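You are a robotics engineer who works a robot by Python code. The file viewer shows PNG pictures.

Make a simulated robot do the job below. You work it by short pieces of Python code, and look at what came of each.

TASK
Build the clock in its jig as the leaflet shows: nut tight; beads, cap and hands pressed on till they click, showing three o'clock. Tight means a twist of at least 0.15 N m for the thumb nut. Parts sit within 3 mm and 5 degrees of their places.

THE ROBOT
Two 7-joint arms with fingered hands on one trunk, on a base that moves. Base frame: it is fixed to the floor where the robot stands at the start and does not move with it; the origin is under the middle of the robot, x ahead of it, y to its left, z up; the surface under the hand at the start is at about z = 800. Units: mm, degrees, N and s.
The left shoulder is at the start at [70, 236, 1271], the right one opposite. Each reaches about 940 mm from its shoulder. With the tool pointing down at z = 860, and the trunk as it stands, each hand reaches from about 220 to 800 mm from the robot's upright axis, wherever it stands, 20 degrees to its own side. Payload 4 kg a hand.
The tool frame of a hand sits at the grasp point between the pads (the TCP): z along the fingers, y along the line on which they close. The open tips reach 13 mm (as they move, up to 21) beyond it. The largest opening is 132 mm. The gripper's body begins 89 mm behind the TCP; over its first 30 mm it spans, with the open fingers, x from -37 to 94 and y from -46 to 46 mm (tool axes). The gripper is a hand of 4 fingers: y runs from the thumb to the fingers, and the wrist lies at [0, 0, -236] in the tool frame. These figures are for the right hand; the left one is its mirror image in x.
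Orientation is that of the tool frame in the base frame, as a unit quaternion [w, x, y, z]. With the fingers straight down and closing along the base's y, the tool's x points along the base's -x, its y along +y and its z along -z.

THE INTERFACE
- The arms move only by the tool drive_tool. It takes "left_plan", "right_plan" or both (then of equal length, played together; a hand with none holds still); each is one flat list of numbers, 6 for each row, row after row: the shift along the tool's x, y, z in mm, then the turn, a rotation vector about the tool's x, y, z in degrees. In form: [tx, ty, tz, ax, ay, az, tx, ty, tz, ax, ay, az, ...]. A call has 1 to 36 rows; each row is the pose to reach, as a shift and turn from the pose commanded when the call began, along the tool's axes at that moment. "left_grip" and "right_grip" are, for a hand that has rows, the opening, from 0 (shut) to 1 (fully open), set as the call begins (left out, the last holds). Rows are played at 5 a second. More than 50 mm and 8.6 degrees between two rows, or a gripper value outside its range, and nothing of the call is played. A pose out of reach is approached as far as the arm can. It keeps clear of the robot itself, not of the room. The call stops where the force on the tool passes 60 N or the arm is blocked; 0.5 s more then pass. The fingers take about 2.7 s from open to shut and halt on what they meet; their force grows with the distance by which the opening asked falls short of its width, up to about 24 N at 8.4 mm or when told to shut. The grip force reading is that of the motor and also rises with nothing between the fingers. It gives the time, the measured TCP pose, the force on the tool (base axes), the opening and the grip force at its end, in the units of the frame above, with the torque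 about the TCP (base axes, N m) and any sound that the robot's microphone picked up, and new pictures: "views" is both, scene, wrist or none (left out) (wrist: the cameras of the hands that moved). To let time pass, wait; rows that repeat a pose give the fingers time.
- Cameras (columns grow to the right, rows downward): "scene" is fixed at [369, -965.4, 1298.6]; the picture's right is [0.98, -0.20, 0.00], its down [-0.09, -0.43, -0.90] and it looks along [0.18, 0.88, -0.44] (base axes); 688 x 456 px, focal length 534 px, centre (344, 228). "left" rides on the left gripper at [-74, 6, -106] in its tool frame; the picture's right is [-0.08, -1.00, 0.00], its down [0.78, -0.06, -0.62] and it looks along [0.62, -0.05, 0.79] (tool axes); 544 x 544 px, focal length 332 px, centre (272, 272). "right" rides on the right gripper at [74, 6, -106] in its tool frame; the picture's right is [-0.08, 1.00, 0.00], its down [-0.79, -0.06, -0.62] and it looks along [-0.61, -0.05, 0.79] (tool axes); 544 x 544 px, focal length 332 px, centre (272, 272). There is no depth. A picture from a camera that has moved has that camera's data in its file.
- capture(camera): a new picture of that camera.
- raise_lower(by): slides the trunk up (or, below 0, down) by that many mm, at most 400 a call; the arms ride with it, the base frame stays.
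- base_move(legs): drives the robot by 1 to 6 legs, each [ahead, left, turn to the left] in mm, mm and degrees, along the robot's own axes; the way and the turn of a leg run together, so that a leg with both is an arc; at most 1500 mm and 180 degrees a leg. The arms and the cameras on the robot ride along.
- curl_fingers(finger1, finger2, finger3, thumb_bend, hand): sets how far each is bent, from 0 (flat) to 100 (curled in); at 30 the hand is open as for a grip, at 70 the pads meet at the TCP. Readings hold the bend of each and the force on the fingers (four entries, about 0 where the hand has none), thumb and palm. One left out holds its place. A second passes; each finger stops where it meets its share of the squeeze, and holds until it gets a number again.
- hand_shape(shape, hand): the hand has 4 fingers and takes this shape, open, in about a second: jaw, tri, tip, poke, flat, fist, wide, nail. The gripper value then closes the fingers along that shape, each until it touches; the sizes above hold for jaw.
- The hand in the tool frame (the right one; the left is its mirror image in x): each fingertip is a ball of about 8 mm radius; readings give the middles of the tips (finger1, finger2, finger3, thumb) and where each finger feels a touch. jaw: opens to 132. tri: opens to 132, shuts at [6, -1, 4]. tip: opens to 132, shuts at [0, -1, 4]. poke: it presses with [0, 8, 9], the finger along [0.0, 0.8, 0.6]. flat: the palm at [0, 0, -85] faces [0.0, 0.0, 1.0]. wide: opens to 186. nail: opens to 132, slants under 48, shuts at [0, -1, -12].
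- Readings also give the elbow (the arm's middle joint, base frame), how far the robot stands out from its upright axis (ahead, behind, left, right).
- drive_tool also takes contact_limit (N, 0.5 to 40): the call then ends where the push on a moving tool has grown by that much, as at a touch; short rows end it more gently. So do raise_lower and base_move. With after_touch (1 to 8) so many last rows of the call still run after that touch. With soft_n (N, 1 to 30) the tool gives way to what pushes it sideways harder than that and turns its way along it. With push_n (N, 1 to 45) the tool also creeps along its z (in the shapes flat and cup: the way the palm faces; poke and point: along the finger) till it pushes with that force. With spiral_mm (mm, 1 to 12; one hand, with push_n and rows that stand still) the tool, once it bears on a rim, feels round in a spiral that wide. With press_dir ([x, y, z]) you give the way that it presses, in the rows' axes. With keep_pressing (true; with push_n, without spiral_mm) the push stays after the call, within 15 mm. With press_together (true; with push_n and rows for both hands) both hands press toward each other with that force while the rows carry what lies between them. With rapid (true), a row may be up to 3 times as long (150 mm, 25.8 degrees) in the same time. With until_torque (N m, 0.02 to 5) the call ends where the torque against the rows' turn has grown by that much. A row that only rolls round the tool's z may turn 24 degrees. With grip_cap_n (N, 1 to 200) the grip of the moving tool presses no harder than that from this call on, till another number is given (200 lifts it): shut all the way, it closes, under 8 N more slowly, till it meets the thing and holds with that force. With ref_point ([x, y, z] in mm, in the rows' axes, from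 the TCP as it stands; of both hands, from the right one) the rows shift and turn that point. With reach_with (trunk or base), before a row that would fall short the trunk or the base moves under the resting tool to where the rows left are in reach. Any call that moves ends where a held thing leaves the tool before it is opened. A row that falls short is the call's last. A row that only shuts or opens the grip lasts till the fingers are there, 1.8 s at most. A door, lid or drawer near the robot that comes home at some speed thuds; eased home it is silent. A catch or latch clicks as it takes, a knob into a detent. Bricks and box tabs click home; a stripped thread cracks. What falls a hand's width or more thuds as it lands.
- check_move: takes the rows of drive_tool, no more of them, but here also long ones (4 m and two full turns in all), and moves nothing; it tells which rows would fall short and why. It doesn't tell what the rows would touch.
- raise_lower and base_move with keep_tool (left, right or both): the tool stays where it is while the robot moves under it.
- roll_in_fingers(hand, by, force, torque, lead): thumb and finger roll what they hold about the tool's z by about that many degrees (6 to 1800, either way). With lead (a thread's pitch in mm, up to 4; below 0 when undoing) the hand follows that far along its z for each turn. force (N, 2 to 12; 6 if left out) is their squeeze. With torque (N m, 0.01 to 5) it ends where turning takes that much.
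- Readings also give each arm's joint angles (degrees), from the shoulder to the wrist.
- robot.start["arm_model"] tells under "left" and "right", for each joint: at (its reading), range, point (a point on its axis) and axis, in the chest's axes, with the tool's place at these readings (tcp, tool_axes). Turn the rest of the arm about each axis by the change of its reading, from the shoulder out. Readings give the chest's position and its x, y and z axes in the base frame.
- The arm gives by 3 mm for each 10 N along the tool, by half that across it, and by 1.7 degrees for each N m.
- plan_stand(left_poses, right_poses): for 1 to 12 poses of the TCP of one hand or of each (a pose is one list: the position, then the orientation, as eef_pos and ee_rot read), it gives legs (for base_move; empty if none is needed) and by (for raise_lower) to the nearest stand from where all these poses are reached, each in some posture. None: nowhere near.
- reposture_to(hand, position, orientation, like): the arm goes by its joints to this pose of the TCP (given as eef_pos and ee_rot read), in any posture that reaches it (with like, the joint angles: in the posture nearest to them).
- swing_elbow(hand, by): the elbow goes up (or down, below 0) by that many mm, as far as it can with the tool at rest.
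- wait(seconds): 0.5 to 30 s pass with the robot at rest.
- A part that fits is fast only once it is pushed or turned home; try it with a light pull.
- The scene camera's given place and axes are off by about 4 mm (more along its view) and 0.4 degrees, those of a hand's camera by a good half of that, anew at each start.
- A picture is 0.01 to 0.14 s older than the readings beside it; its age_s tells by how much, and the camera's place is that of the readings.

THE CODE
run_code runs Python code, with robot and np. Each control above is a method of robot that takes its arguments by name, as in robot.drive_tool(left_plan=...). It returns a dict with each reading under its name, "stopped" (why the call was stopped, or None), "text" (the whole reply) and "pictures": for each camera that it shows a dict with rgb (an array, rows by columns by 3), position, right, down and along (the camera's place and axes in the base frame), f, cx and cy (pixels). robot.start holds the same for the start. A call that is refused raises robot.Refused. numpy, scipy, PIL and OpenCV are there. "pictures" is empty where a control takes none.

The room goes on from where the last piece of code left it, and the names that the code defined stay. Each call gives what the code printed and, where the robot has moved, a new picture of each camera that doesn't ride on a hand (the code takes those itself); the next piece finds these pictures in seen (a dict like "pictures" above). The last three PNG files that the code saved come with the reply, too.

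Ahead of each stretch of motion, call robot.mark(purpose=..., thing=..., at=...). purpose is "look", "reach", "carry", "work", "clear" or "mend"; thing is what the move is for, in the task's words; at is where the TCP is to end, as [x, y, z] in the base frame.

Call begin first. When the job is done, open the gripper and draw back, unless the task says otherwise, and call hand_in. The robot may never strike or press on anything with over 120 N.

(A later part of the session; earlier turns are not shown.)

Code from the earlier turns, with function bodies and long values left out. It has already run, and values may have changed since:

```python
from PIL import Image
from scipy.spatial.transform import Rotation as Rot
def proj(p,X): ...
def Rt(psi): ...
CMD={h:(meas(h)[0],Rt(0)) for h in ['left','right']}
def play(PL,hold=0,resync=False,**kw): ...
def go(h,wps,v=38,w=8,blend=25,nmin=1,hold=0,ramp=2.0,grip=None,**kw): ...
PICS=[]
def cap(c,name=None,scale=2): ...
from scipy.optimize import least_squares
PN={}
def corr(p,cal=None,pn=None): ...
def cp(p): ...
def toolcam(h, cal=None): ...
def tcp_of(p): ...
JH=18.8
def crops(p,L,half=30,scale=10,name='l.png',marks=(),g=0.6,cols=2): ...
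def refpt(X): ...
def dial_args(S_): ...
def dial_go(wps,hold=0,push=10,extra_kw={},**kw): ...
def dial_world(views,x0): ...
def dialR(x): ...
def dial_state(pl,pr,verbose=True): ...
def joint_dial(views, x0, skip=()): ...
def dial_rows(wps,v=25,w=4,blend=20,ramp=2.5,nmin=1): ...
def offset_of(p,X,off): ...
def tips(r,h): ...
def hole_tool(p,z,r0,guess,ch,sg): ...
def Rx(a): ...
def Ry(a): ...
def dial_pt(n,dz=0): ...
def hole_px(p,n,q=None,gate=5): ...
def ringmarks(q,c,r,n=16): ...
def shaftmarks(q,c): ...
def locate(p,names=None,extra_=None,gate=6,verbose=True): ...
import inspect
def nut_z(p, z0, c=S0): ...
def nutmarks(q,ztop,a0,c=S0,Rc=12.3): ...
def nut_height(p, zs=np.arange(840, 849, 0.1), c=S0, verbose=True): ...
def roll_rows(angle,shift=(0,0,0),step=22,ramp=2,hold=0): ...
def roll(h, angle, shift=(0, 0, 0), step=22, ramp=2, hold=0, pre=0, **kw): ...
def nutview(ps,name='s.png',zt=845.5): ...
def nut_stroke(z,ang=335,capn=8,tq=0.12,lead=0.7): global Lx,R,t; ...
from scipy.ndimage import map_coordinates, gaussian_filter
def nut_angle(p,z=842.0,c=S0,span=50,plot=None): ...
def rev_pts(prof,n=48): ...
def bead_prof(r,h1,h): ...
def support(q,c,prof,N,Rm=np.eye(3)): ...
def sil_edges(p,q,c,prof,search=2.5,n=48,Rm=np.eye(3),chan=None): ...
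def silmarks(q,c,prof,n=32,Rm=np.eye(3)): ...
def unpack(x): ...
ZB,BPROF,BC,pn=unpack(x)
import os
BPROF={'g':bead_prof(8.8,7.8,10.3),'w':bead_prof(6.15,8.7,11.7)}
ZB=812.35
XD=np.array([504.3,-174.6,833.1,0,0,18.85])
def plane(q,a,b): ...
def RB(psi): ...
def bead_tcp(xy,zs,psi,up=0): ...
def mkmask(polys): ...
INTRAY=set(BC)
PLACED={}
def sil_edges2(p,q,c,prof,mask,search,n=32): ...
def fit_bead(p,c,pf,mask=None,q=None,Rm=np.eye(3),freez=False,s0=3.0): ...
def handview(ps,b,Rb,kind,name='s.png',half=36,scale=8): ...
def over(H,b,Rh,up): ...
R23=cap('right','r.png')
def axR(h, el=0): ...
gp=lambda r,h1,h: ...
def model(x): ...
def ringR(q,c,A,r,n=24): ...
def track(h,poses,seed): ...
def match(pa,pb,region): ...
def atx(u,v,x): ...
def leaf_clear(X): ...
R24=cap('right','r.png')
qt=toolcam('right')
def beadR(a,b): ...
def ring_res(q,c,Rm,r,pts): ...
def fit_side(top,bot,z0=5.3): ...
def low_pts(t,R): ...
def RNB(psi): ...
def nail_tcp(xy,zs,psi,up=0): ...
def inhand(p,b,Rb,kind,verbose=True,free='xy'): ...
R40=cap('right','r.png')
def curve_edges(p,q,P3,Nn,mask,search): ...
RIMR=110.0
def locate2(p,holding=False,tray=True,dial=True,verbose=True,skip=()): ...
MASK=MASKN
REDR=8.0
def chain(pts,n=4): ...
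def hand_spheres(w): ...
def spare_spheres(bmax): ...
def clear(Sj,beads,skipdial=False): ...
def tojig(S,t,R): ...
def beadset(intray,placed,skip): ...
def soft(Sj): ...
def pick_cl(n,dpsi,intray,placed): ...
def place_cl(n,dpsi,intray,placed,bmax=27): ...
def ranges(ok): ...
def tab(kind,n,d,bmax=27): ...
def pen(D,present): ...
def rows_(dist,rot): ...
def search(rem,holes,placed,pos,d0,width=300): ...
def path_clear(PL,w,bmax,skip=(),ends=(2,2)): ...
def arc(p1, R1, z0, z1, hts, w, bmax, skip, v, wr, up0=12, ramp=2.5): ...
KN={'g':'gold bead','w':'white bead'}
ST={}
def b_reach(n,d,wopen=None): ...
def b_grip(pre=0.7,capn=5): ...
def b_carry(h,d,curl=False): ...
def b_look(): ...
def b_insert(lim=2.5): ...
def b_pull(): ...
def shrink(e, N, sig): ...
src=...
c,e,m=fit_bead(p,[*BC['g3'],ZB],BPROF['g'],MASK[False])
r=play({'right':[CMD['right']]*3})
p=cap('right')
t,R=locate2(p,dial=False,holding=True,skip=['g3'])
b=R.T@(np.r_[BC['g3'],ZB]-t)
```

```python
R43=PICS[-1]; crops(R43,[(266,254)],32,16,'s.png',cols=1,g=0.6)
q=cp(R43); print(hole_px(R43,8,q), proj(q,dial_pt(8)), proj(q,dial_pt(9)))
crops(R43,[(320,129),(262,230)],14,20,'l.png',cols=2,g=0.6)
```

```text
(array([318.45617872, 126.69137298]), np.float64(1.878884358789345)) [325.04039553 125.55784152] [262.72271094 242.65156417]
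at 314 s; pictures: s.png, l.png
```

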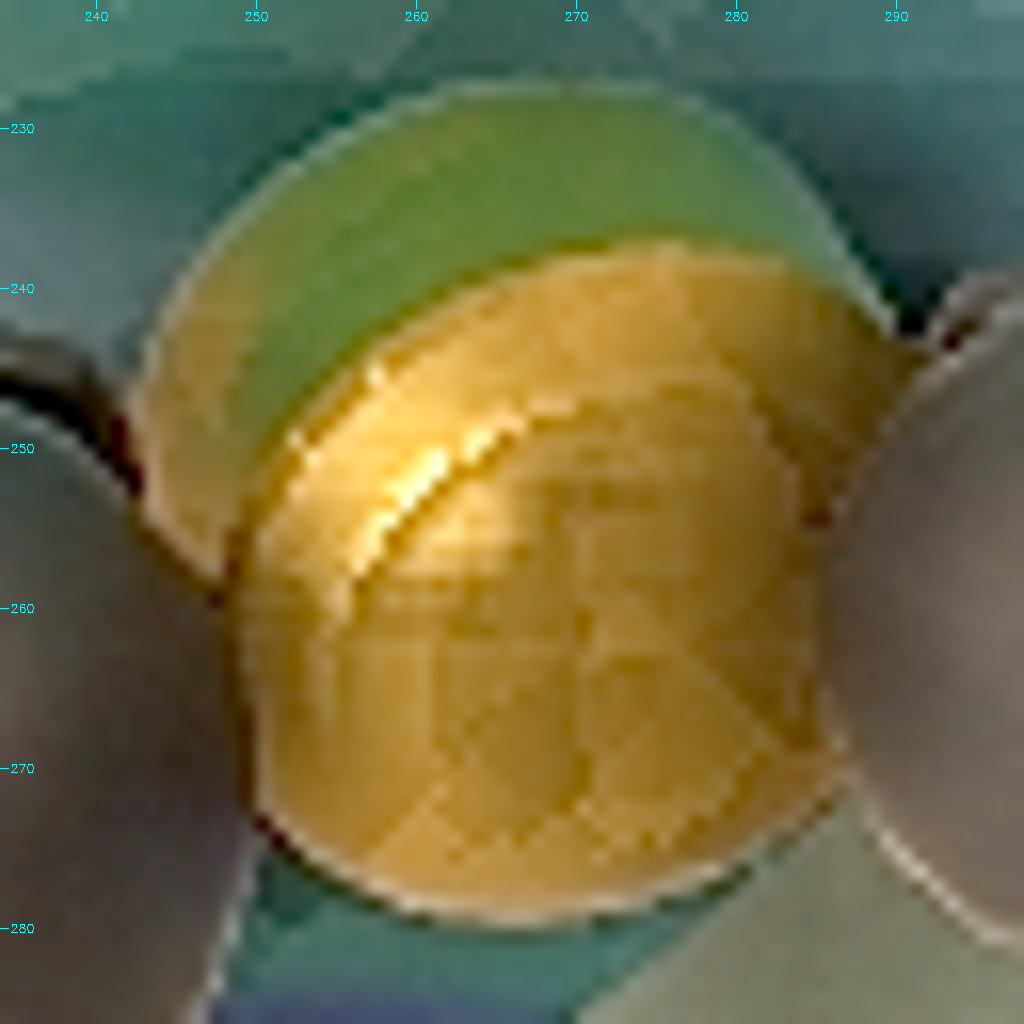

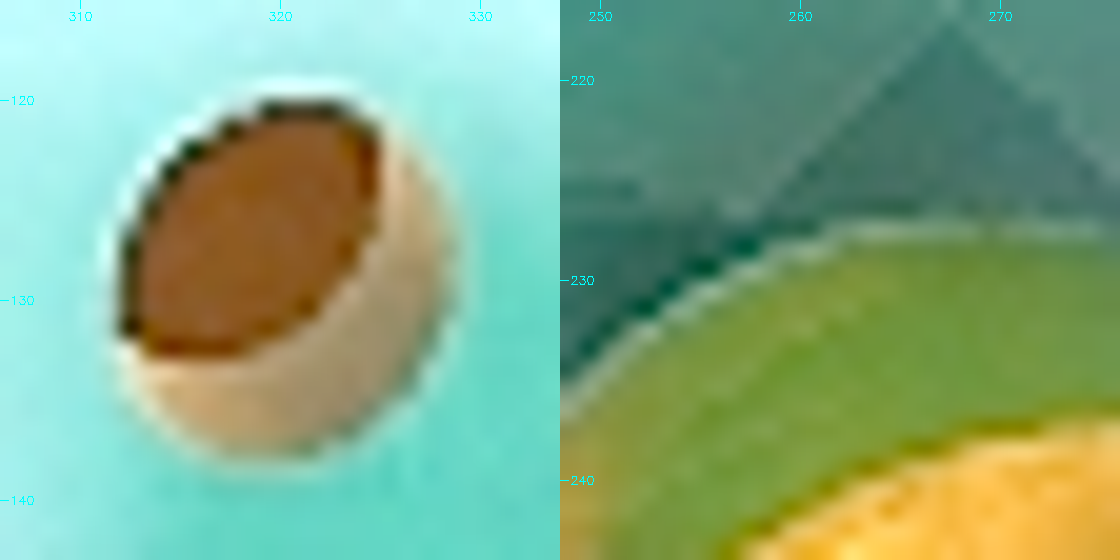

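```python
HR=2.6
def hole_px2(p,X,q,gate,r0=None):
    r0=r0 or HR
    if 'sm' not in p: p['sm']=[gaussian_filter(p['rgb'][...,k].astype(float),0.5) for k in range(3)]
    if 'lg' not in p: p['lg']=[np.log(I+8) for I in p['sm']]
    th=np.linspace(0,2*np.pi,24,endpoint=False); D=np.c_[np.cos(th),np.sin(th),0*th]; c0=proj(q,X); E_=proj(q,X+D*r0)-c0; nrm=E_/np.linalg.norm(E_,axis=1)[:,None]
    def score(off,sc=1.0):
        a=c0+off[:,None]+E_*sc-nrm*0.9; b=c0+off[:,None]+E_*sc+nrm*0.9
        f=lambda U:np.stack([map_coordinates(I,[U[...,1]-.5,U[...,0]-.5],order=1,mode='nearest') for I in p['lg']],-1)
        return np.sqrt(np.linalg.norm(f(a)-f(b),axis=-1)).mean(1)
    g=np.arange(-gate,gate+.01,0.5); O=np.stack(np.meshgrid(g,g),-1).reshape(-1,2); s=score(O); o=O[s.argmax()]
    g=np.arange(-.6,.61,0.1); O=o+np.stack(np.meshgrid(g,g),-1).reshape(-1,2); best=max((score(O,sc).max(),sc) for sc in (0.92,0.96,1,1.04,1.08)); s=score(O,best[1]); w=np.exp((s-s.max())/0.004); o=(O*w[:,None]).sum(0)/w.sum()
    return c0+o,float(s.max()),best[1]*r0
for p,ns in ((R43,[8]),(R40,[11]),(R24,[1,2,10,11,12]),(R23,[1,2,3,4])):
    q=cp(p); print([(n,(hole_px2(p,dial_pt(n),q,8)[0]-proj(q,dial_pt(n))).round(2),np.round(hole_px2(p,dial_pt(n),q,8)[1:],2)) for n in ns])
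print('blank',[round(hole_px2(R43,dial_pt(8)+d_,cp(R43),8)[1],2) for d_ in ([10,-10,0],[25,-20,0],[30,-5,0])])
def fit_rings(top,bot,x0,r=8.9,h=8.2,xfix=None):
    from scipy.optimize import minimize
    Rf=lambda x:Rot.from_euler('xy',x[3:5],degrees=True).as_matrix()@np.diag([1,-1,-1.])
    f=lambda x:np.r_[ring_res(qt,x[:3]+Rf(x)[:,2]*h,Rf(x),r,top),ring_res(qt,x[:3],Rf(x),r,bot),((x[:3]+Rf(x)[:,2]*6)[0]-xfix)/0.5 if xfix is not None else 0]
    best=None
    for k in range(3):
        so=minimize(lambda x:(f(x)**2).sum(),x0 if best is None else best.x+np.random.randn(5)*0.2,method='Nelder-Mead',options=dict(xatol=1e-3,fatol=1e-4,maxiter=3000,initial_simplex=(x0 if best is None else best.x)+np.vstack([np.zeros(5),np.diag([.5,.5,.5,4,4])])))
        if best is None or so.fun<best.fun: best=so
    print(best.x.round(2),f(best.x).round(2)); return best.x[:3],Rf(best.x)
bT,RTl=fit_rings([(250,252.5),(255,246),(262,240.7),(268,238),(276,237),(284,239),(250,272.5),(256,277),(262,279.2),(268,279.6),(276,277.7),(282,274.6),(286.5,271.3)],[(242,248),(244,241),(250,233.2),(257,229),(263,227.2),(270,226.8),(277,228.2)],np.array([-0.3,-3,-0.5,15,0.]),xfix=-0.3)
crops(R43,[(266,254)],32,16,'s.png',cols=1,g=0.6,marks=ringR(qt,bT,RTl,8.9,48)+ringR(qt,bT+RTl[:,2]*8.2,RTl,8.9,48))
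print('axis in tool',RTl[:,2],'at pick',ST['Rb'][:,2])
```

```text
[(8, array([-4.8 ,  3.55]), array([1.09, 2.6 ]))]
[(11, array([ 0.11, -0.14]), array([1.04, 2.6 ]))]
[(1, array([-0.03, -0.01]), array([1.78, 2.5 ])), (2, array([ 0.04, -0.04]), array([1.87, 2.5 ])), (10, array([-0.04,  0.1 ]), array([1.56, 2.39])), (11, array([0.03, 0.01]), array([1.76, 2.39])), (12, array([ 0.04, -0.04]), array([1.49, 2.5 ]))]
[(1, array([-0.22, -0.06]), array([1.71, 2.5 ])), (2, array([-0.05, -0.21]), array([1.78, 2.5 ])), (3, array([ 0.05, -0.13]), array([1.42, 2.6 ])), (4, array([0.03, 0.1 ]), array([1.47, 2.6 ]))]
blank [0.13, 0.26, 0.21]
[-0.28 -2.47 -0.09 18.13 -1.55] [0.21 0.29 0.14 0.2  0.2  0.08 0.42 0.11 0.09 0.19 0.08 0.06 0.27 0.13
 0.17 0.37 0.16 0.02 0.07 0.46 0.35]
axis in tool [ 0.02578878  0.31118732 -0.94999863] at pick [ 0.00119775  0.07160949 -0.99743203]
at 314 s; pictures: s.png
```

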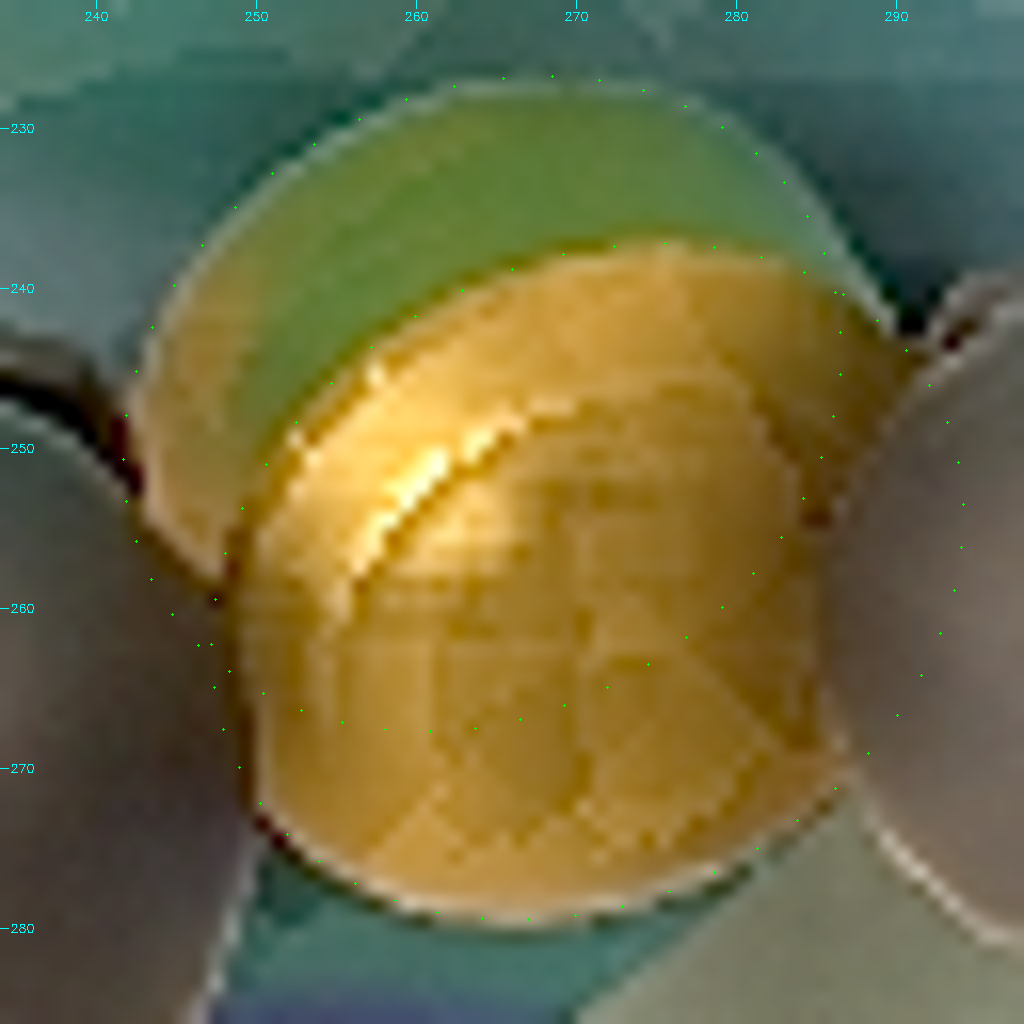

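```python
def locate2(p,holding=False,tray=True,dial=True,verbose=True,skip=()):
    PN[p['id']]=np.zeros(6); mask=MASK[holding] if p['cam']=='right' else MASK[holding][:,::-1]
    B=[(n,np.r_[BC[n],ZB],BPROF[n[0]]) for n in INTRAY if tray and n not in skip]+[(n,dial_pt(n),BPROF[k]) for n,k in PLACED.items() if dial and n not in skip]
    xx=np.zeros(8)
    for rnd,(sr_,gate) in enumerate([(5.0,9),(3.5,4),(2.0,2),(1.3,1.5)]):
        q=cp(p); E=[];Hh=[];C=[]
        for n,c,pf in B:
            dep=(c-q['position'])@q['along']; u,v=proj(q,c+[0,0,5])
            if not(60<dep<290 and 5<u<539 and 5<v<480): continue
            N,s=sil_edges2(p,q,c,pf,mask,sr_*min(1,160/dep)+0.3)
            if len(s)>=14: E.append((n,c,pf,N,s))
        for n in (range(1,13) if dial else []):
            if n in PLACED or n in skip: continue
            P_=dial_pt(n); u,v=proj(q,P_); dep=(P_-q['position'])@q['along']; m_=int(2.6*332/max(dep,40))+1
            if not(m_+2<u<542-m_ and m_+4<v<470 and 40<dep<290) or mask[max(0,int(v)-m_):int(v)+m_+1,max(0,int(u)-m_):int(u)+m_+1].any(): continue
            uv,sc,rr_=hole_px2(p,P_,q,gate,2.52)
            if sc>0.62: Hh.append((n,P_,uv))
        if dial:
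            th=np.radians(np.arange(0,360,1.5)); Nn=np.c_[np.cos(th),np.sin(th),0*th]; P3=XD[:3]+Nn*RIMR
            k=((q['position']-P3)*Nn).sum(1)<-2; e=curve_edges(p,q,P3[k],Nn[k],mask,sr_+0.5)
            if e: C.append(('rim',0,1.3,XD[:3],*e))
            th=np.radians(np.arange(0,360,12.)); Nn=np.c_[np.cos(th),np.sin(th),0*th]; e=curve_edges(p,q,dial_pt('r')+Nn*REDR,Nn,mask,sr_+0.5)
            if e and len(e[2])>15: C.append(('red',1,0.7,dial_pt('r'),*e))
        if not E and not Hh and not C: print('locate: nothing'); p['nland']=0; return tcp_of(p)
        def f(x,parts=False):
            qq=corr(p,None,x[:6]); a=[shrink(support(qq,c,pf,N)[0]-s,N,0.9 if isinstance(n,str) else 0.35) for n,c,pf,N,s in E]; b=[(proj(qq,P_)-uv)/0.2 for n,P_,uv in Hh]
            c_=[((proj(qq,P3+(P3-c0)/np.linalg.norm(P3[0]-c0)*x[6+k])*N).sum(1)-s)/sg for nm,k,sg,c0,P3,N,s in C]
            return (a,b,c_) if parts else np.concatenate(a+b+c_+[x/np.array([.8,.8,.7,.08,.08,.12,0.1,0.2])])
        so=least_squares(f,xx,loss='soft_l1',f_scale=1.5); xx=so.x; PN[p['id']]=so.x[:6]
    a,b,c_=f(so.x,True)
    if verbose: print('locate',p['id'],so.x[:6].round(2),{str(e[0]):round(float(np.linalg.norm(r_[:2])),1) for e,r_ in zip(E,a)},{h[0]:round(float(np.linalg.norm(r_)*0.2),1) for h,r_ in zip(Hh,b)},{c[0]:(len(r_),round(float(np.median(np.abs(r_))*c[2]),2)) for c,r_ in zip(C,c_)})
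    p['nland']=len(E)+len(Hh)+len(C)
    return tcp_of(p)
H=dial_pt(9); t,R=locate2(R43,holding=True,tray=False,skip=[9]); print(t)
def bead_state(t,R,b,Rb,H,r=8.9):
    ax=R@Rb[:,2]; f=t+R@b; rho=np.arccos(ax[2])
    print('tilt %.1f'%np.degrees(rho),'axis',ax.round(3),'face-H',(f-H).round(2),'tip ball-H',(f-3.4*ax-H).round(2),'rim low %.2f'%(f[2]-r*np.sin(rho)-H[2]),'IP low %.1f'%((t+R@np.array([0,-34.5,-20]))[2]-10.5-H[2]))
bead_state(t,R,bT,RTl,H); print(R.T@(H-t))
```

```text
locate 129 [ 1.57  1.07 -0.51 -0.03  0.03 -0.04] {} {8: 0.0} {'rim': (37, 0.17)}
[469.75554353 -87.21875142 838.10720069]
tilt 13.4 axis [-0.217  0.082  0.973] face-H [-2.48 -0.52  4.89] tip ball-H [-1.75 -0.8   1.58] rim low 2.83 IP low 11.6
[-1.86500261 -4.86483231  4.6107845 ]
at 314 s; pictures: none, as the robot has not moved
```

```python
psi=JH+45; R0=RNB(psi); R9=Rt(psi)@Rx(-13.0); CMD['right']=(t,R0)
dR=R9@R0.T; R9m=dR@R     # measured orientation after the turn
tip=bT-3.4*RTl[:,2]
t9=H+[0,0,2.1+2.5]-R9m@tip
bead_state(t9,R9m,bT,RTl,H)
robot.mark(purpose='mend',thing='gold bead',at=list(map(float,t9-[0,0,7.5])))
r=go('right',[(t+[0,0,2.5],R0),(t9,R9)],v=2,w=2.5,blend=1.5,ramp=1.5); tips(r,'right')
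R44=cap('right','r.png'); t,R=locate2(R44,holding=True,tray=False,skip=[9]); bead_state(t,R,bT,RTl,H)
crops(R44,[(266,254)],32,14,'s.png',cols=1,g=0.6,marks=ringR(qt,bT,RTl,8.9,48)+ringR(qt,bT+RTl[:,2]*8.2,RTl,8.9,48))
```

```text
tilt 5.0 axis [-0.086  0.017  0.996] face-H [-0.29  0.06  7.99] tip ball-H [0.  0.  4.6] rim low 7.21 IP low 9.5
t 315.4 stopped: None {}
  right pos [471.6 -86.9 842.1] dcmd [-0.4 -0.2  0.5] yaw 63.8 z [-0.204  0.095 -0.974] F [-0.6, -0.1, -0.3] M [-0.01, 0.0, 0.04] w 10.9 g 5.1
   ["right joints allow a turn about the tool's z of: [170.0, -200.0]"]
  tips [[22.2, 86.4, -0.6], [0.8, 12.7, -10.5], [-23.1, 82.4, 1.0], [-0.1, -16.0, -13.0]] forces [0.0, 4.2, 0.0, 0.0, 4.0, 0.1] touch [None, [0.1, 8.3, -3.8], None, [-0.1, -10.0, -4.6]] mean None
pic 130 right
locate 130 [ 1.16  1.46 -0.42 -0.03  0.03 -0.03] {} {8: 0.0} {'rim': (33, 0.2)}
tilt 5.2 axis [-0.088  0.019  0.996] face-H [-0.41  0.37  7.94] tip ball-H [-0.11  0.3   4.55] rim low 7.14 IP low 9.6
at 315 s; pictures: scene, r.png, s.png
```

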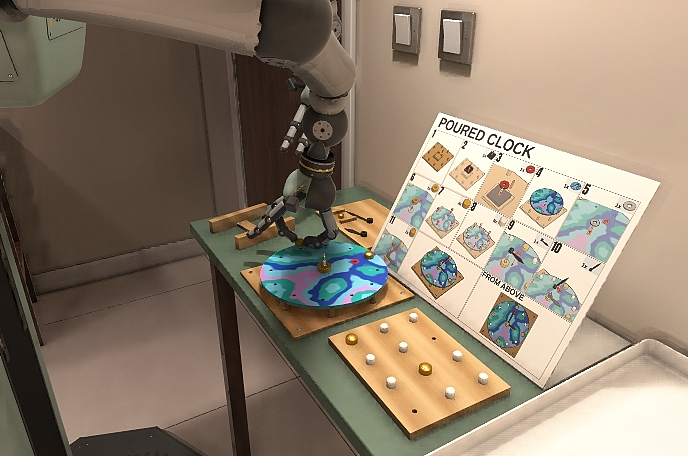

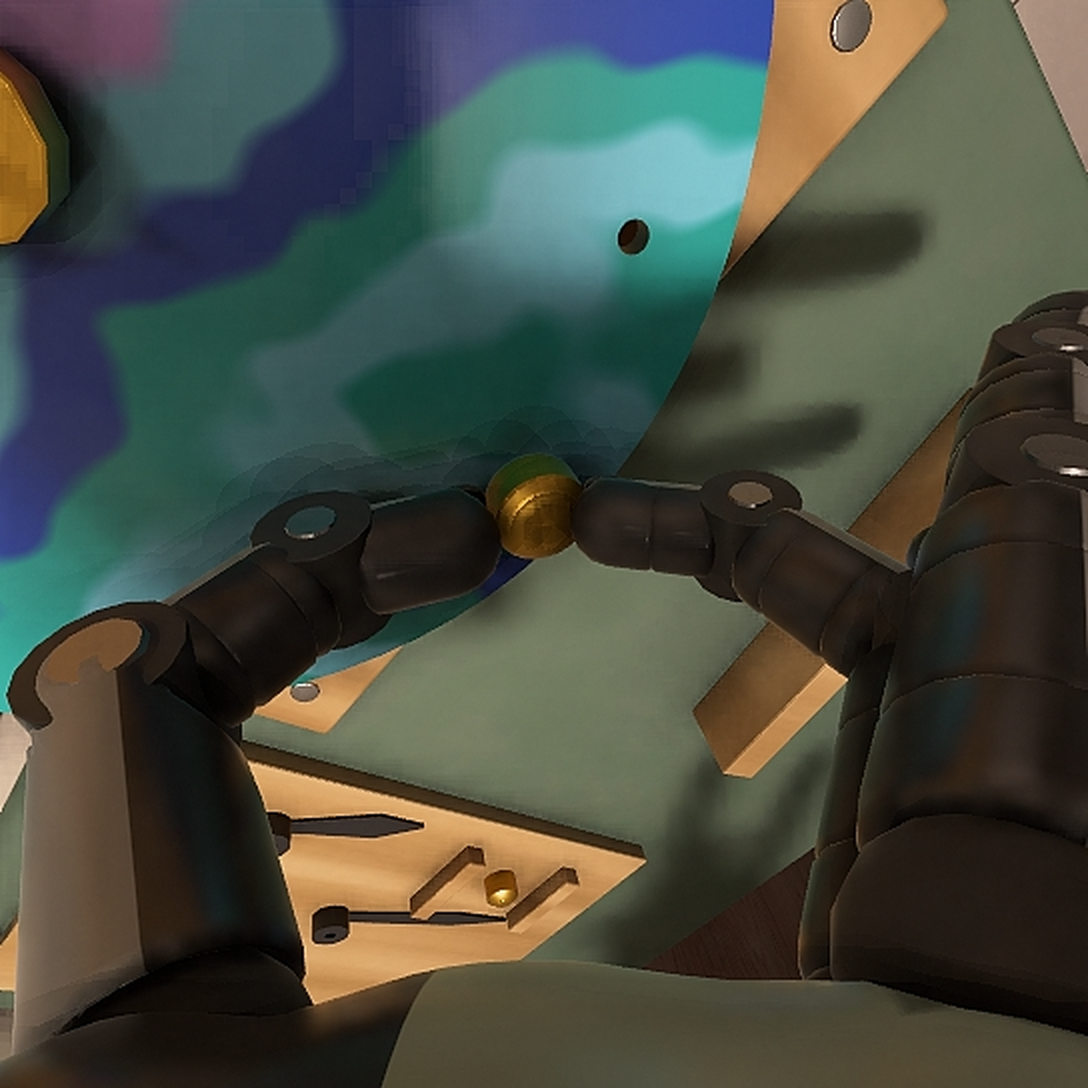

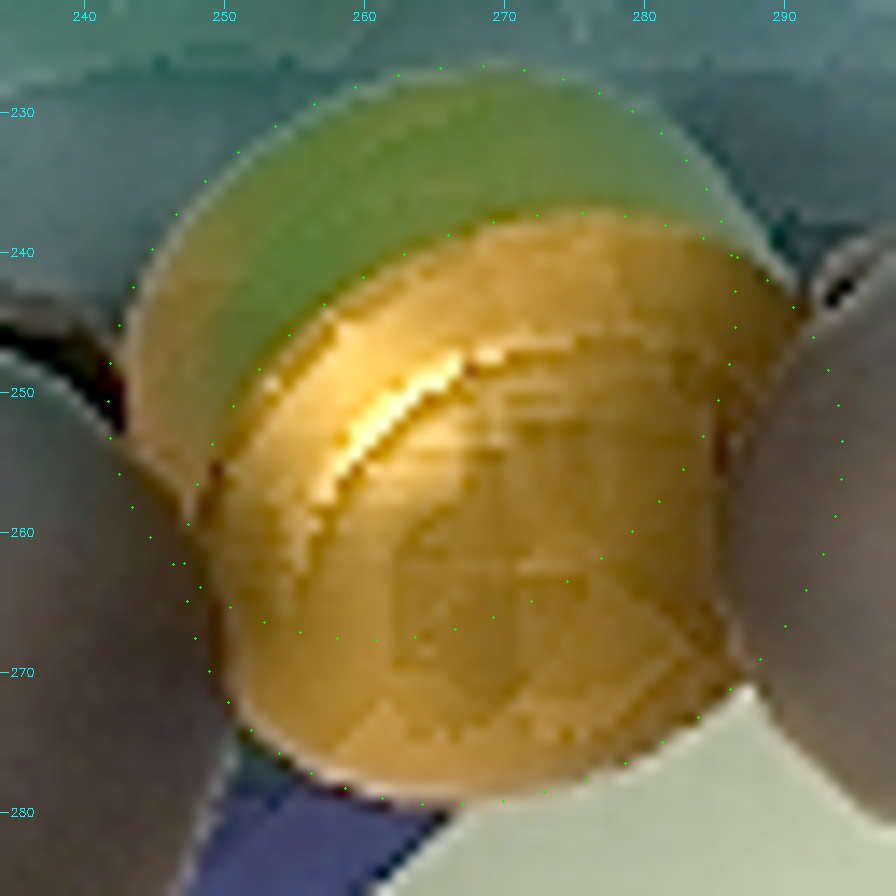

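```python
CMD['right']=(t,R9); tc=t+[0.35,-0.35,0]
robot.mark(purpose='work',thing='gold bead',at=list(map(float,tc-[0,0,8])))
r=go('right',[(tc+[0,0,-1],None),(tc+[0,0,-9.2],None)],v=1.4,blend=0.8,ramp=1,contact_limit=4,hold=1); tips(r,'right')
R45=cap('right','r.png'); t,R=locate2(R45,holding=True,tray=False,skip=[9]); bead_state(t,R,bT,RTl,H)
q=cp(R45); crops(R45,[(266,254)],32,14,'s.png',cols=1,g=0.6,marks=ringmarks(q,H,8.9,48)+ringmarks(q,H+[0,0,8.2],8.9,48))
```

```text
t 317.3 stopped: None {'heard': 'snap'}
  right pos [472.4 -87.3 833.1] dcmd [ 0.2 -0.6  0.8] yaw 63.7 z [-0.202  0.095 -0.975] F [0.2, 0.3, 2.2] M [-0.09, -0.08, -0.05] w 10.5 g 5.0
   ["right joints allow a turn about the tool's z of: [170.0, -200.0]", 'heard: snap']
  tips [[22.2, 86.4, -0.6], [0.8, 12.7, -10.5], [-23.1, 82.4, 1.0], [-0.4, -16.8, -13.4]] forces [0.0, 4.8, 0.1, 0.0, 8.1, 0.1] touch [None, [-0.2, 8.3, -2.7], None, [0.0, -12.5, -4.9]] mean None
pic 131 right
locate 131 [ 0.89 -0.14 -0.45  0.02  0.01  0.09] {} {8: 0.1} {'rim': (41, 0.11)}
tilt 5.4 axis [-0.092  0.021  0.996] face-H [ 0.31  0.63 -0.72] tip ball-H [ 0.62  0.55 -4.1 ] rim low -1.56 IP low 1.1
at 317 s; pictures: scene, r.png, s.png
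```

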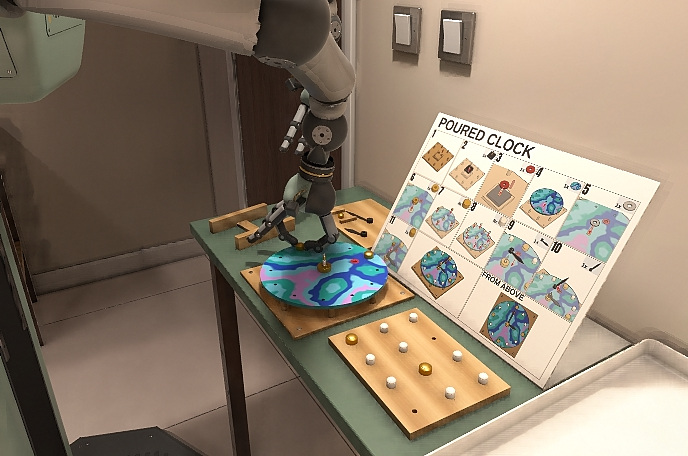

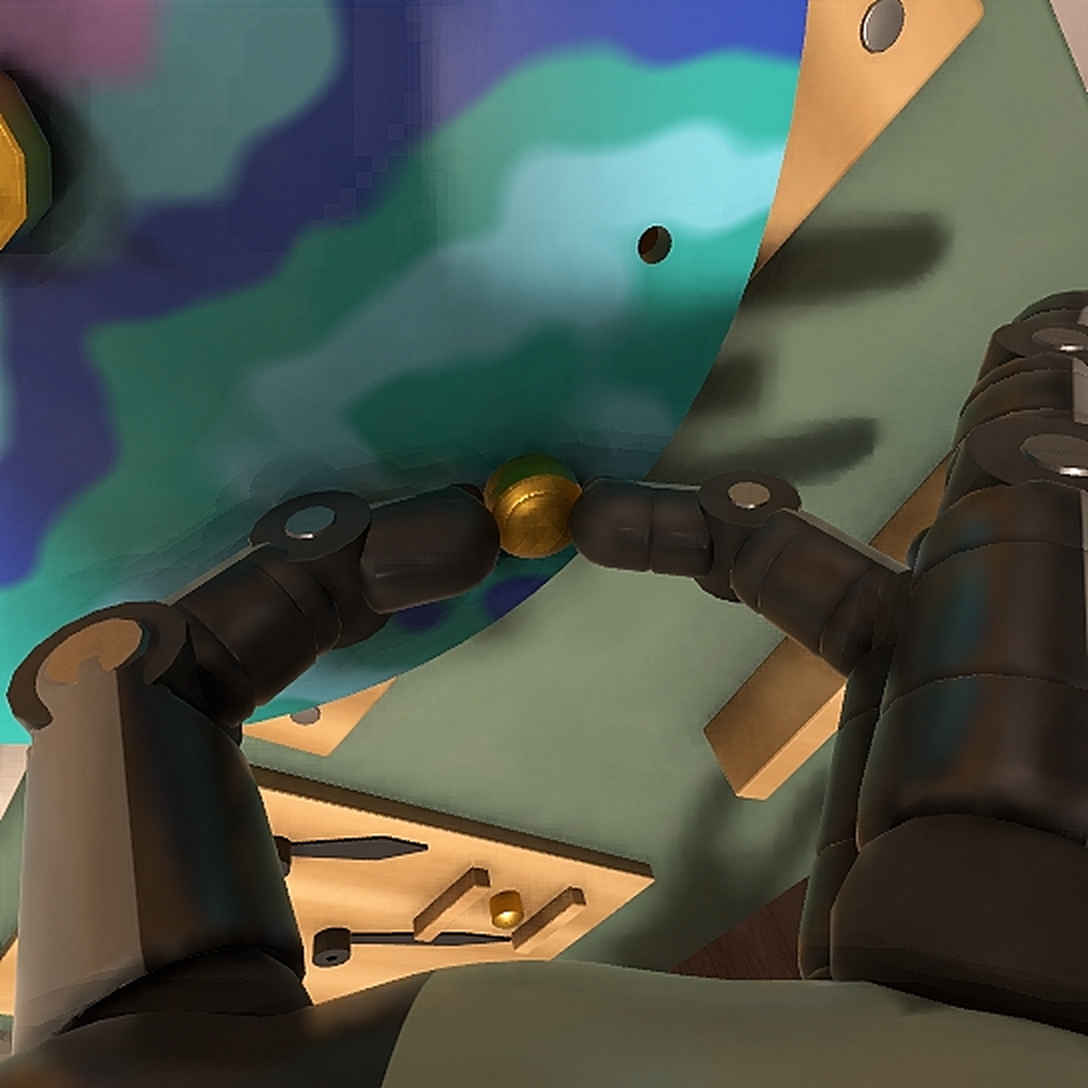

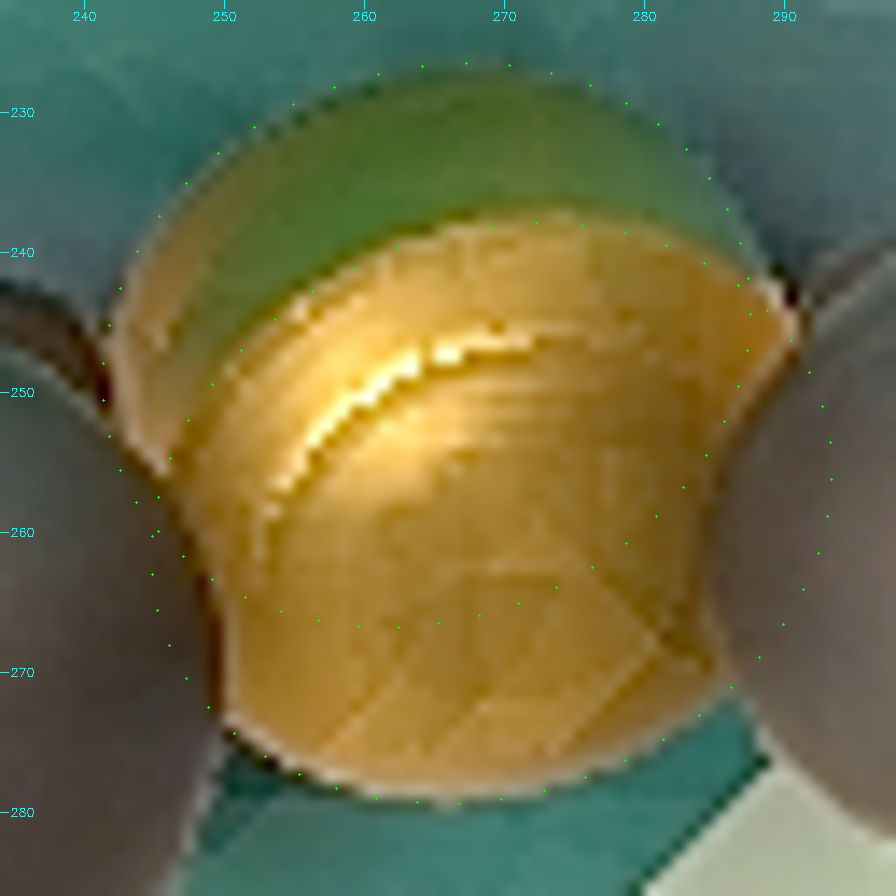

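```python
def seat_dz(p,h,k):
    q=cp(p); c=dial_pt(h).copy(); pf=BPROF[k]
    for sr_ in (3.5,1.8,1.3):
        N,s=sil_edges(p,q,c,pf,sr_,96); lim=(0.6,0.8) if k=='g' else (0.6,0.9)
        ok=(N[:,1]<-lim[0])|(N[:,1]>lim[1]); N,s=N[ok],s[ok]
        so=least_squares(lambda x:support(q,c+[0,0,x[0]],pf,N)[0]+x[1]-s,np.zeros(2),loss='soft_l1',f_scale=0.3); c=c+[0,0,so.x[0]]
    return round(float(c[2]-dial_pt(h)[2]),2),round(float(np.median(np.abs(so.fun))),2)
def b_pull(up=1.6):
    k=ST['n'][0]; h=ST['hole']; p0=CMD['right'][0]; z0=ST['t'][2]; tgt=np.r_[p0[:2],z0+up]
    robot.mark(purpose='work',thing=KN[k],at=list(map(float,tgt)))
    r=go('right',[(tgt,None)],v=1.5,ramp=0.1,hold=2); tips(r,'right')
    p=cap('right'); t,R=locate2(p,holding=True,tray=False,skip=[h]); dz=seat_dz(p,h,k); print('hand rose',round(t[2]-z0,2),'bead above seat',dz); CMD['right']=(t,CMD['right'][1])
    if abs(dz[0])>0.9: raise RuntimeError('bead came up')
    PLACED[h]=k
print(seat_dz(R45,9,'g')); ST['t']=t
b_pull(2.0)
b_reach('g2',115)
```

```text
(0.17, 0.17)
t 318.2 stopped: None {}
  right pos [473.  -86.3 833.6] dcmd [ 0.8  0.4 -1.2] yaw 63.8 z [-0.202  0.095 -0.975] F [0.2, 0.0, -1.1] M [-0.01, -0.04, -0.02] w 10.4 g 5.8
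   ["right joints allow a turn about the tool's z of: [170.0, -200.0]"]
  tips [[22.2, 86.4, -0.6], [0.8, 12.7, -10.5], [-23.1, 82.4, 1.0], [-0.4, -16.8, -13.4]] forces [0.1, 4.5, 0.0, 0.1, 6.1, 0.0] touch [None, [0.2, 8.5, -3.3], None, [0.9, -10.9, -5.3]] mean [-0.17, -0.08, -1.2]
pic 132 right
locate 132 [-0.07  0.7   1.38  0.01 -0.02  0.17] {} {8: 0.1} {'rim': (42, 0.25)}
hand rose 0.48 bead above seat (0.37, 0.13)
arc: height 22 clear (7.3, 'nut', 4) rows 16
t 323.6 stopped: None {}
  right pos [ 598.3 -435.9  830.6] dcmd [ 2.3 -0.   4.3] yaw 133.9 z [-0.055 -0.059 -0.997] F [0.2, -0.2, 0.6] M [-0.02, 0.0, -0.02] w 26.4 g 0.0
   ["right joints allow a turn about the tool's z of: [280.0, -90.0]"]
pic 133 right
locate 133 [ 0.06 -0.56 -0.57  0.   -0.01  0.01] {'w1': 0.2, 'w2': 0.4, 'w4': 1.1, 'w5': 0.2, 'w6': 0.4, 'g1': 0.5, 'w3': 0.3, 'g2': 0.4} {} {}
bead fit [-0.15  0.03] 0.1 41
offset [-2.4  0.  -2.7] w 26.4
at 324 s; pictures: scene, r.png
```

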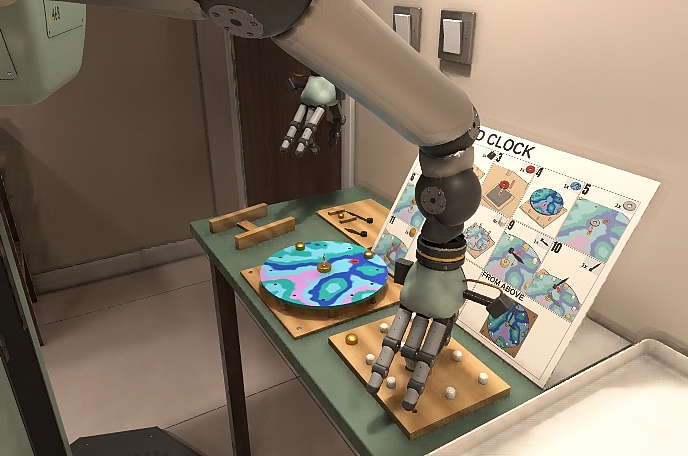

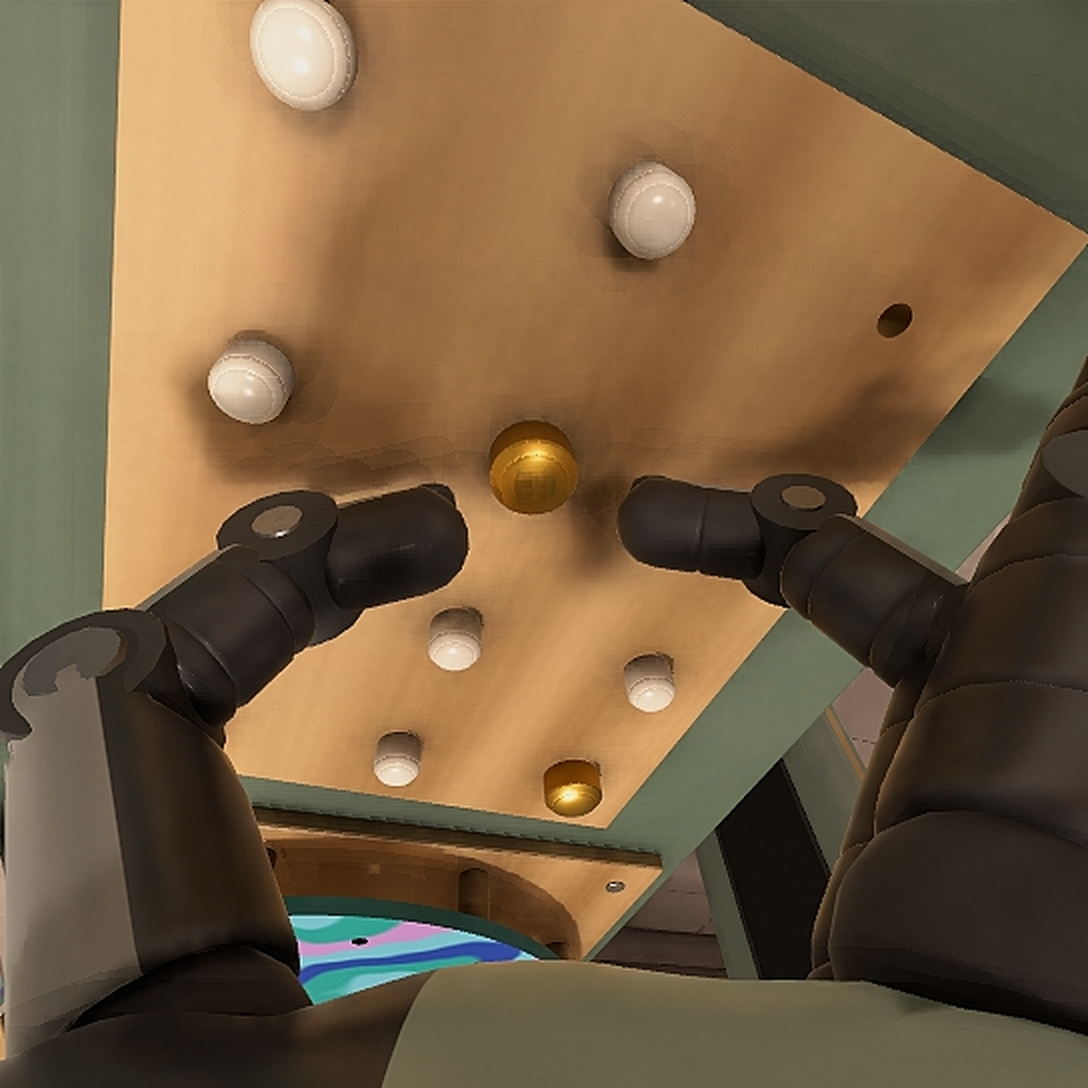

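```python
def b_grip(up=2.5,capn=4):
    n,psi=ST['n'],ST['psi']; k=n[0]; g=lambda u:nail_tcp(BC[n],ZB,psi,u)
    r=go('right',[(g(up+7),None),(g(up),None)],v=4.5,blend=4,contact_limit=3,grip=(26 if k=='g' else 21)/132)
    p=cap('right'); t,R=locate2(p,dial=False); e=g(up)-t; print('offset',e.round(2),r['right_finger forces']); CMD['right']=(t,RNB(psi))
    if np.linalg.norm(e[:2])>2.0 or abs(e[2])>2.2: raise RuntimeError('not at the bead')
    r=go('right',[(g(up),None)],v=3,ramp=0.1,hold=5,grip=0.0,grip_cap_n=capn); tips(r,'right')
    if r['right_finger forces'][1]<capn*0.55: r=play({'right':[CMD['right']]*3}); tips(r,'right')
    p=cap('right','r.png'); t,R=locate2(p,dial=False,holding=True,skip=[n]); b=R.T@(np.r_[BC[n],ZB]-t); ST['Rb']=R.T.copy(); ST['b']=inhand(p,b,ST['Rb'],k); ST['p0']=p
    print('expected',b.round(2)); handview([p],ST['b'],ST['Rb'],k)
    if r['right_finger forces'][1]<capn*0.55 or r['right_grip_width']<3: raise RuntimeError('grip looks wrong')
def handview(ps,b,Rb,kind,name='s.png',half=34,scale=8):
    qt=toolcam('right'); ims=[]; r_,h_=BPROF[kind][1]
    for p in ps:
        crops(p,[tuple(proj(qt,b-[0,0,5]))],half,scale,'/tmp/t.png',marks=ringR(qt,b,Rb,r_,36)+ringR(qt,b+Rb[:,2]*h_,Rb,r_,36),cols=1,g=0.7); ims.append(np.array(Image.open('/tmp/t.png')))
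    os.remove('/tmp/t.png'); Image.fromarray(np.hstack(ims)).save(name)
b_grip()
```

```text
t 325.3 stopped: None {}
  right pos [ 594.1 -436.1  813.1] dcmd [-1.8 -0.3  0.3] yaw 133.9 z [-0.055 -0.059 -0.997] F [-0.4, -0.2, 0.0] M [0.03, 0.03, 0.01] w 26.4 g 0.1
   ["right joints allow a turn about the tool's z of: [290.0, -90.0]"]
pic 134 right
locate 134 [ 0.5   1.46 -1.25 -0.03  0.01 -0.04] {'w1': 0.3, 'w2': 0.3, 'w4': 1.3, 'w6': 0.5, 'g1': 0.5, 'w3': 0.4, 'g2': 0.1} {} {}
offset [ 0.57  0.65 -0.32] [0.0, 0.0, 0.1, 0.1, 0.1, 0.0]
t 327.8 stopped: None {}
  right pos [ 594.5 -435.6  813.5] dcmd [-1.4  0.2  0.7] yaw 133.9 z [-0.055 -0.059 -0.997] F [1.2, 0.1, 0.7] M [0.02, 0.01, 0.01] w 12.1 g 4.0
   ["right joints allow a turn about the tool's z of: [290.0, -90.0]"]
  tips [[23.1, 90.6, -3.2], [-0.7, 13.2, -11.3], [-22.9, 86.3, -0.4], [-0.1, -16.7, -13.1]] forces [0.0, 3.2, 0.0, 0.1, 3.5, 0.1] touch [None, [-0.6, 6.8, -5.0], None, [0.1, -10.5, -4.7]] mean [0.32, -0.19, 1.11]
pic 135 right
locate 135 [ 0.25 -0.65  0.15  0.02  0.   -0.02] {'w1': 0.5, 'w2': 0.0, 'w4': 1.3, 'w6': 0.3, 'g1': 0.7, 'w3': 0.2} {} {}
inhand 135 [ 0.22 -2.29  1.17] res 0.11 55 grow 0.01
expected [-0.08 -3.05  1.1 ]
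at 328 s; pictures: scene, r.png, s.png
```

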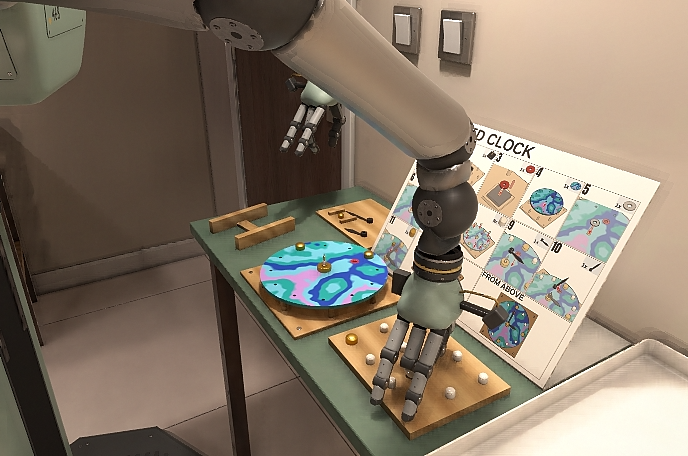

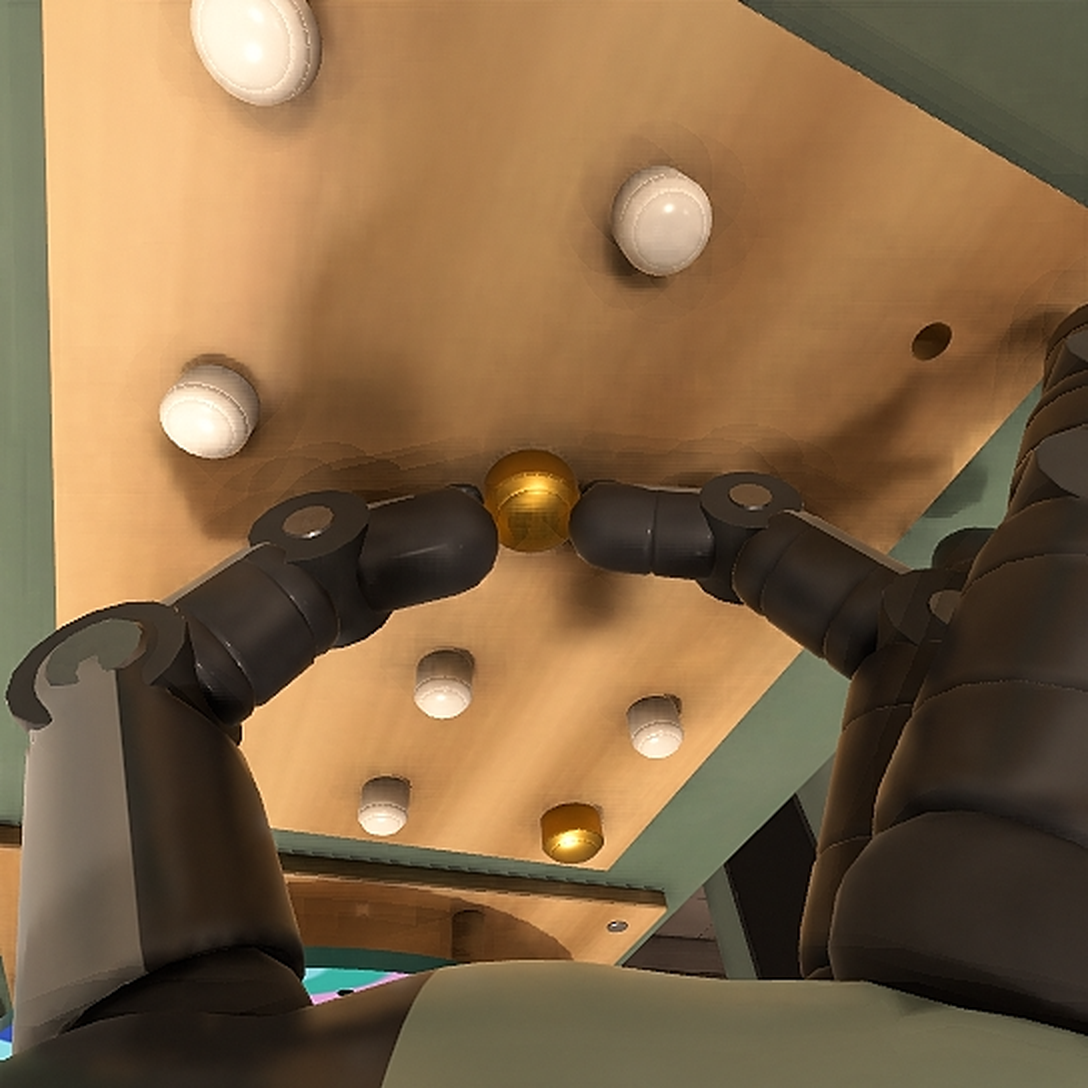

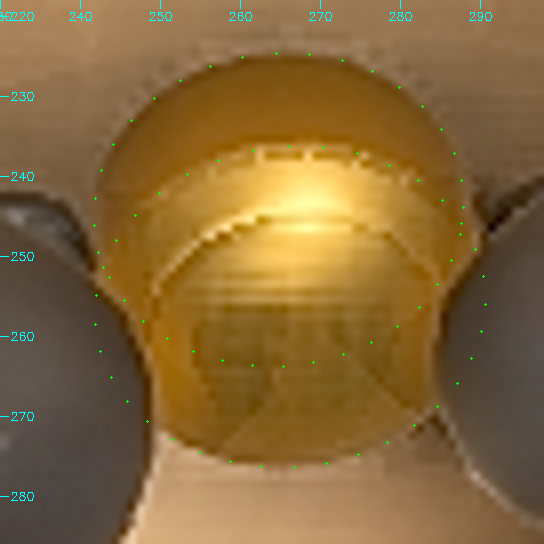

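```python
robot.mark(purpose='carry',thing='gold bead',at=list(map(float,over(dial_pt(3),ST['b'],RNB(JH+115),0))))
r=go('right',[(CMD['right'][0]+[0,0,12],None)],v=5,ramp=1); tips(r,'right')
p=cap('right'); b_=inhand(p,ST['b'],ST['Rb'],'g',free='yz'); handview([ST['p0'],p],b_,ST['Rb'],'g')
```

```text
t 329.1 stopped: None {}
  right pos [ 596.  -434.7  825.8] dcmd [0.1 1.1 1. ] yaw 133.8 z [-0.056 -0.059 -0.997] F [0.7, -0.4, 0.3] M [-0.03, 0.02, 0.02] w 12.1 g 3.9
   ["right joints allow a turn about the tool's z of: [280.0, -90.0]"]
  tips [[23.0, 86.9, -1.3], [-0.7, 13.2, -11.3], [-22.5, 86.4, -0.9], [-0.1, -16.7, -13.1]] forces [0.1, 3.0, 0.1, 0.0, 2.8, 0.1] touch [None, [-0.1, 6.6, -4.4], None, [0.4, -10.1, -5.7]] mean None
pic 136 right
inhand 136 [ 0.22 -2.4   1.23] res 0.17 55 grow -0.02
at 329 s; pictures: scene, s.png
```

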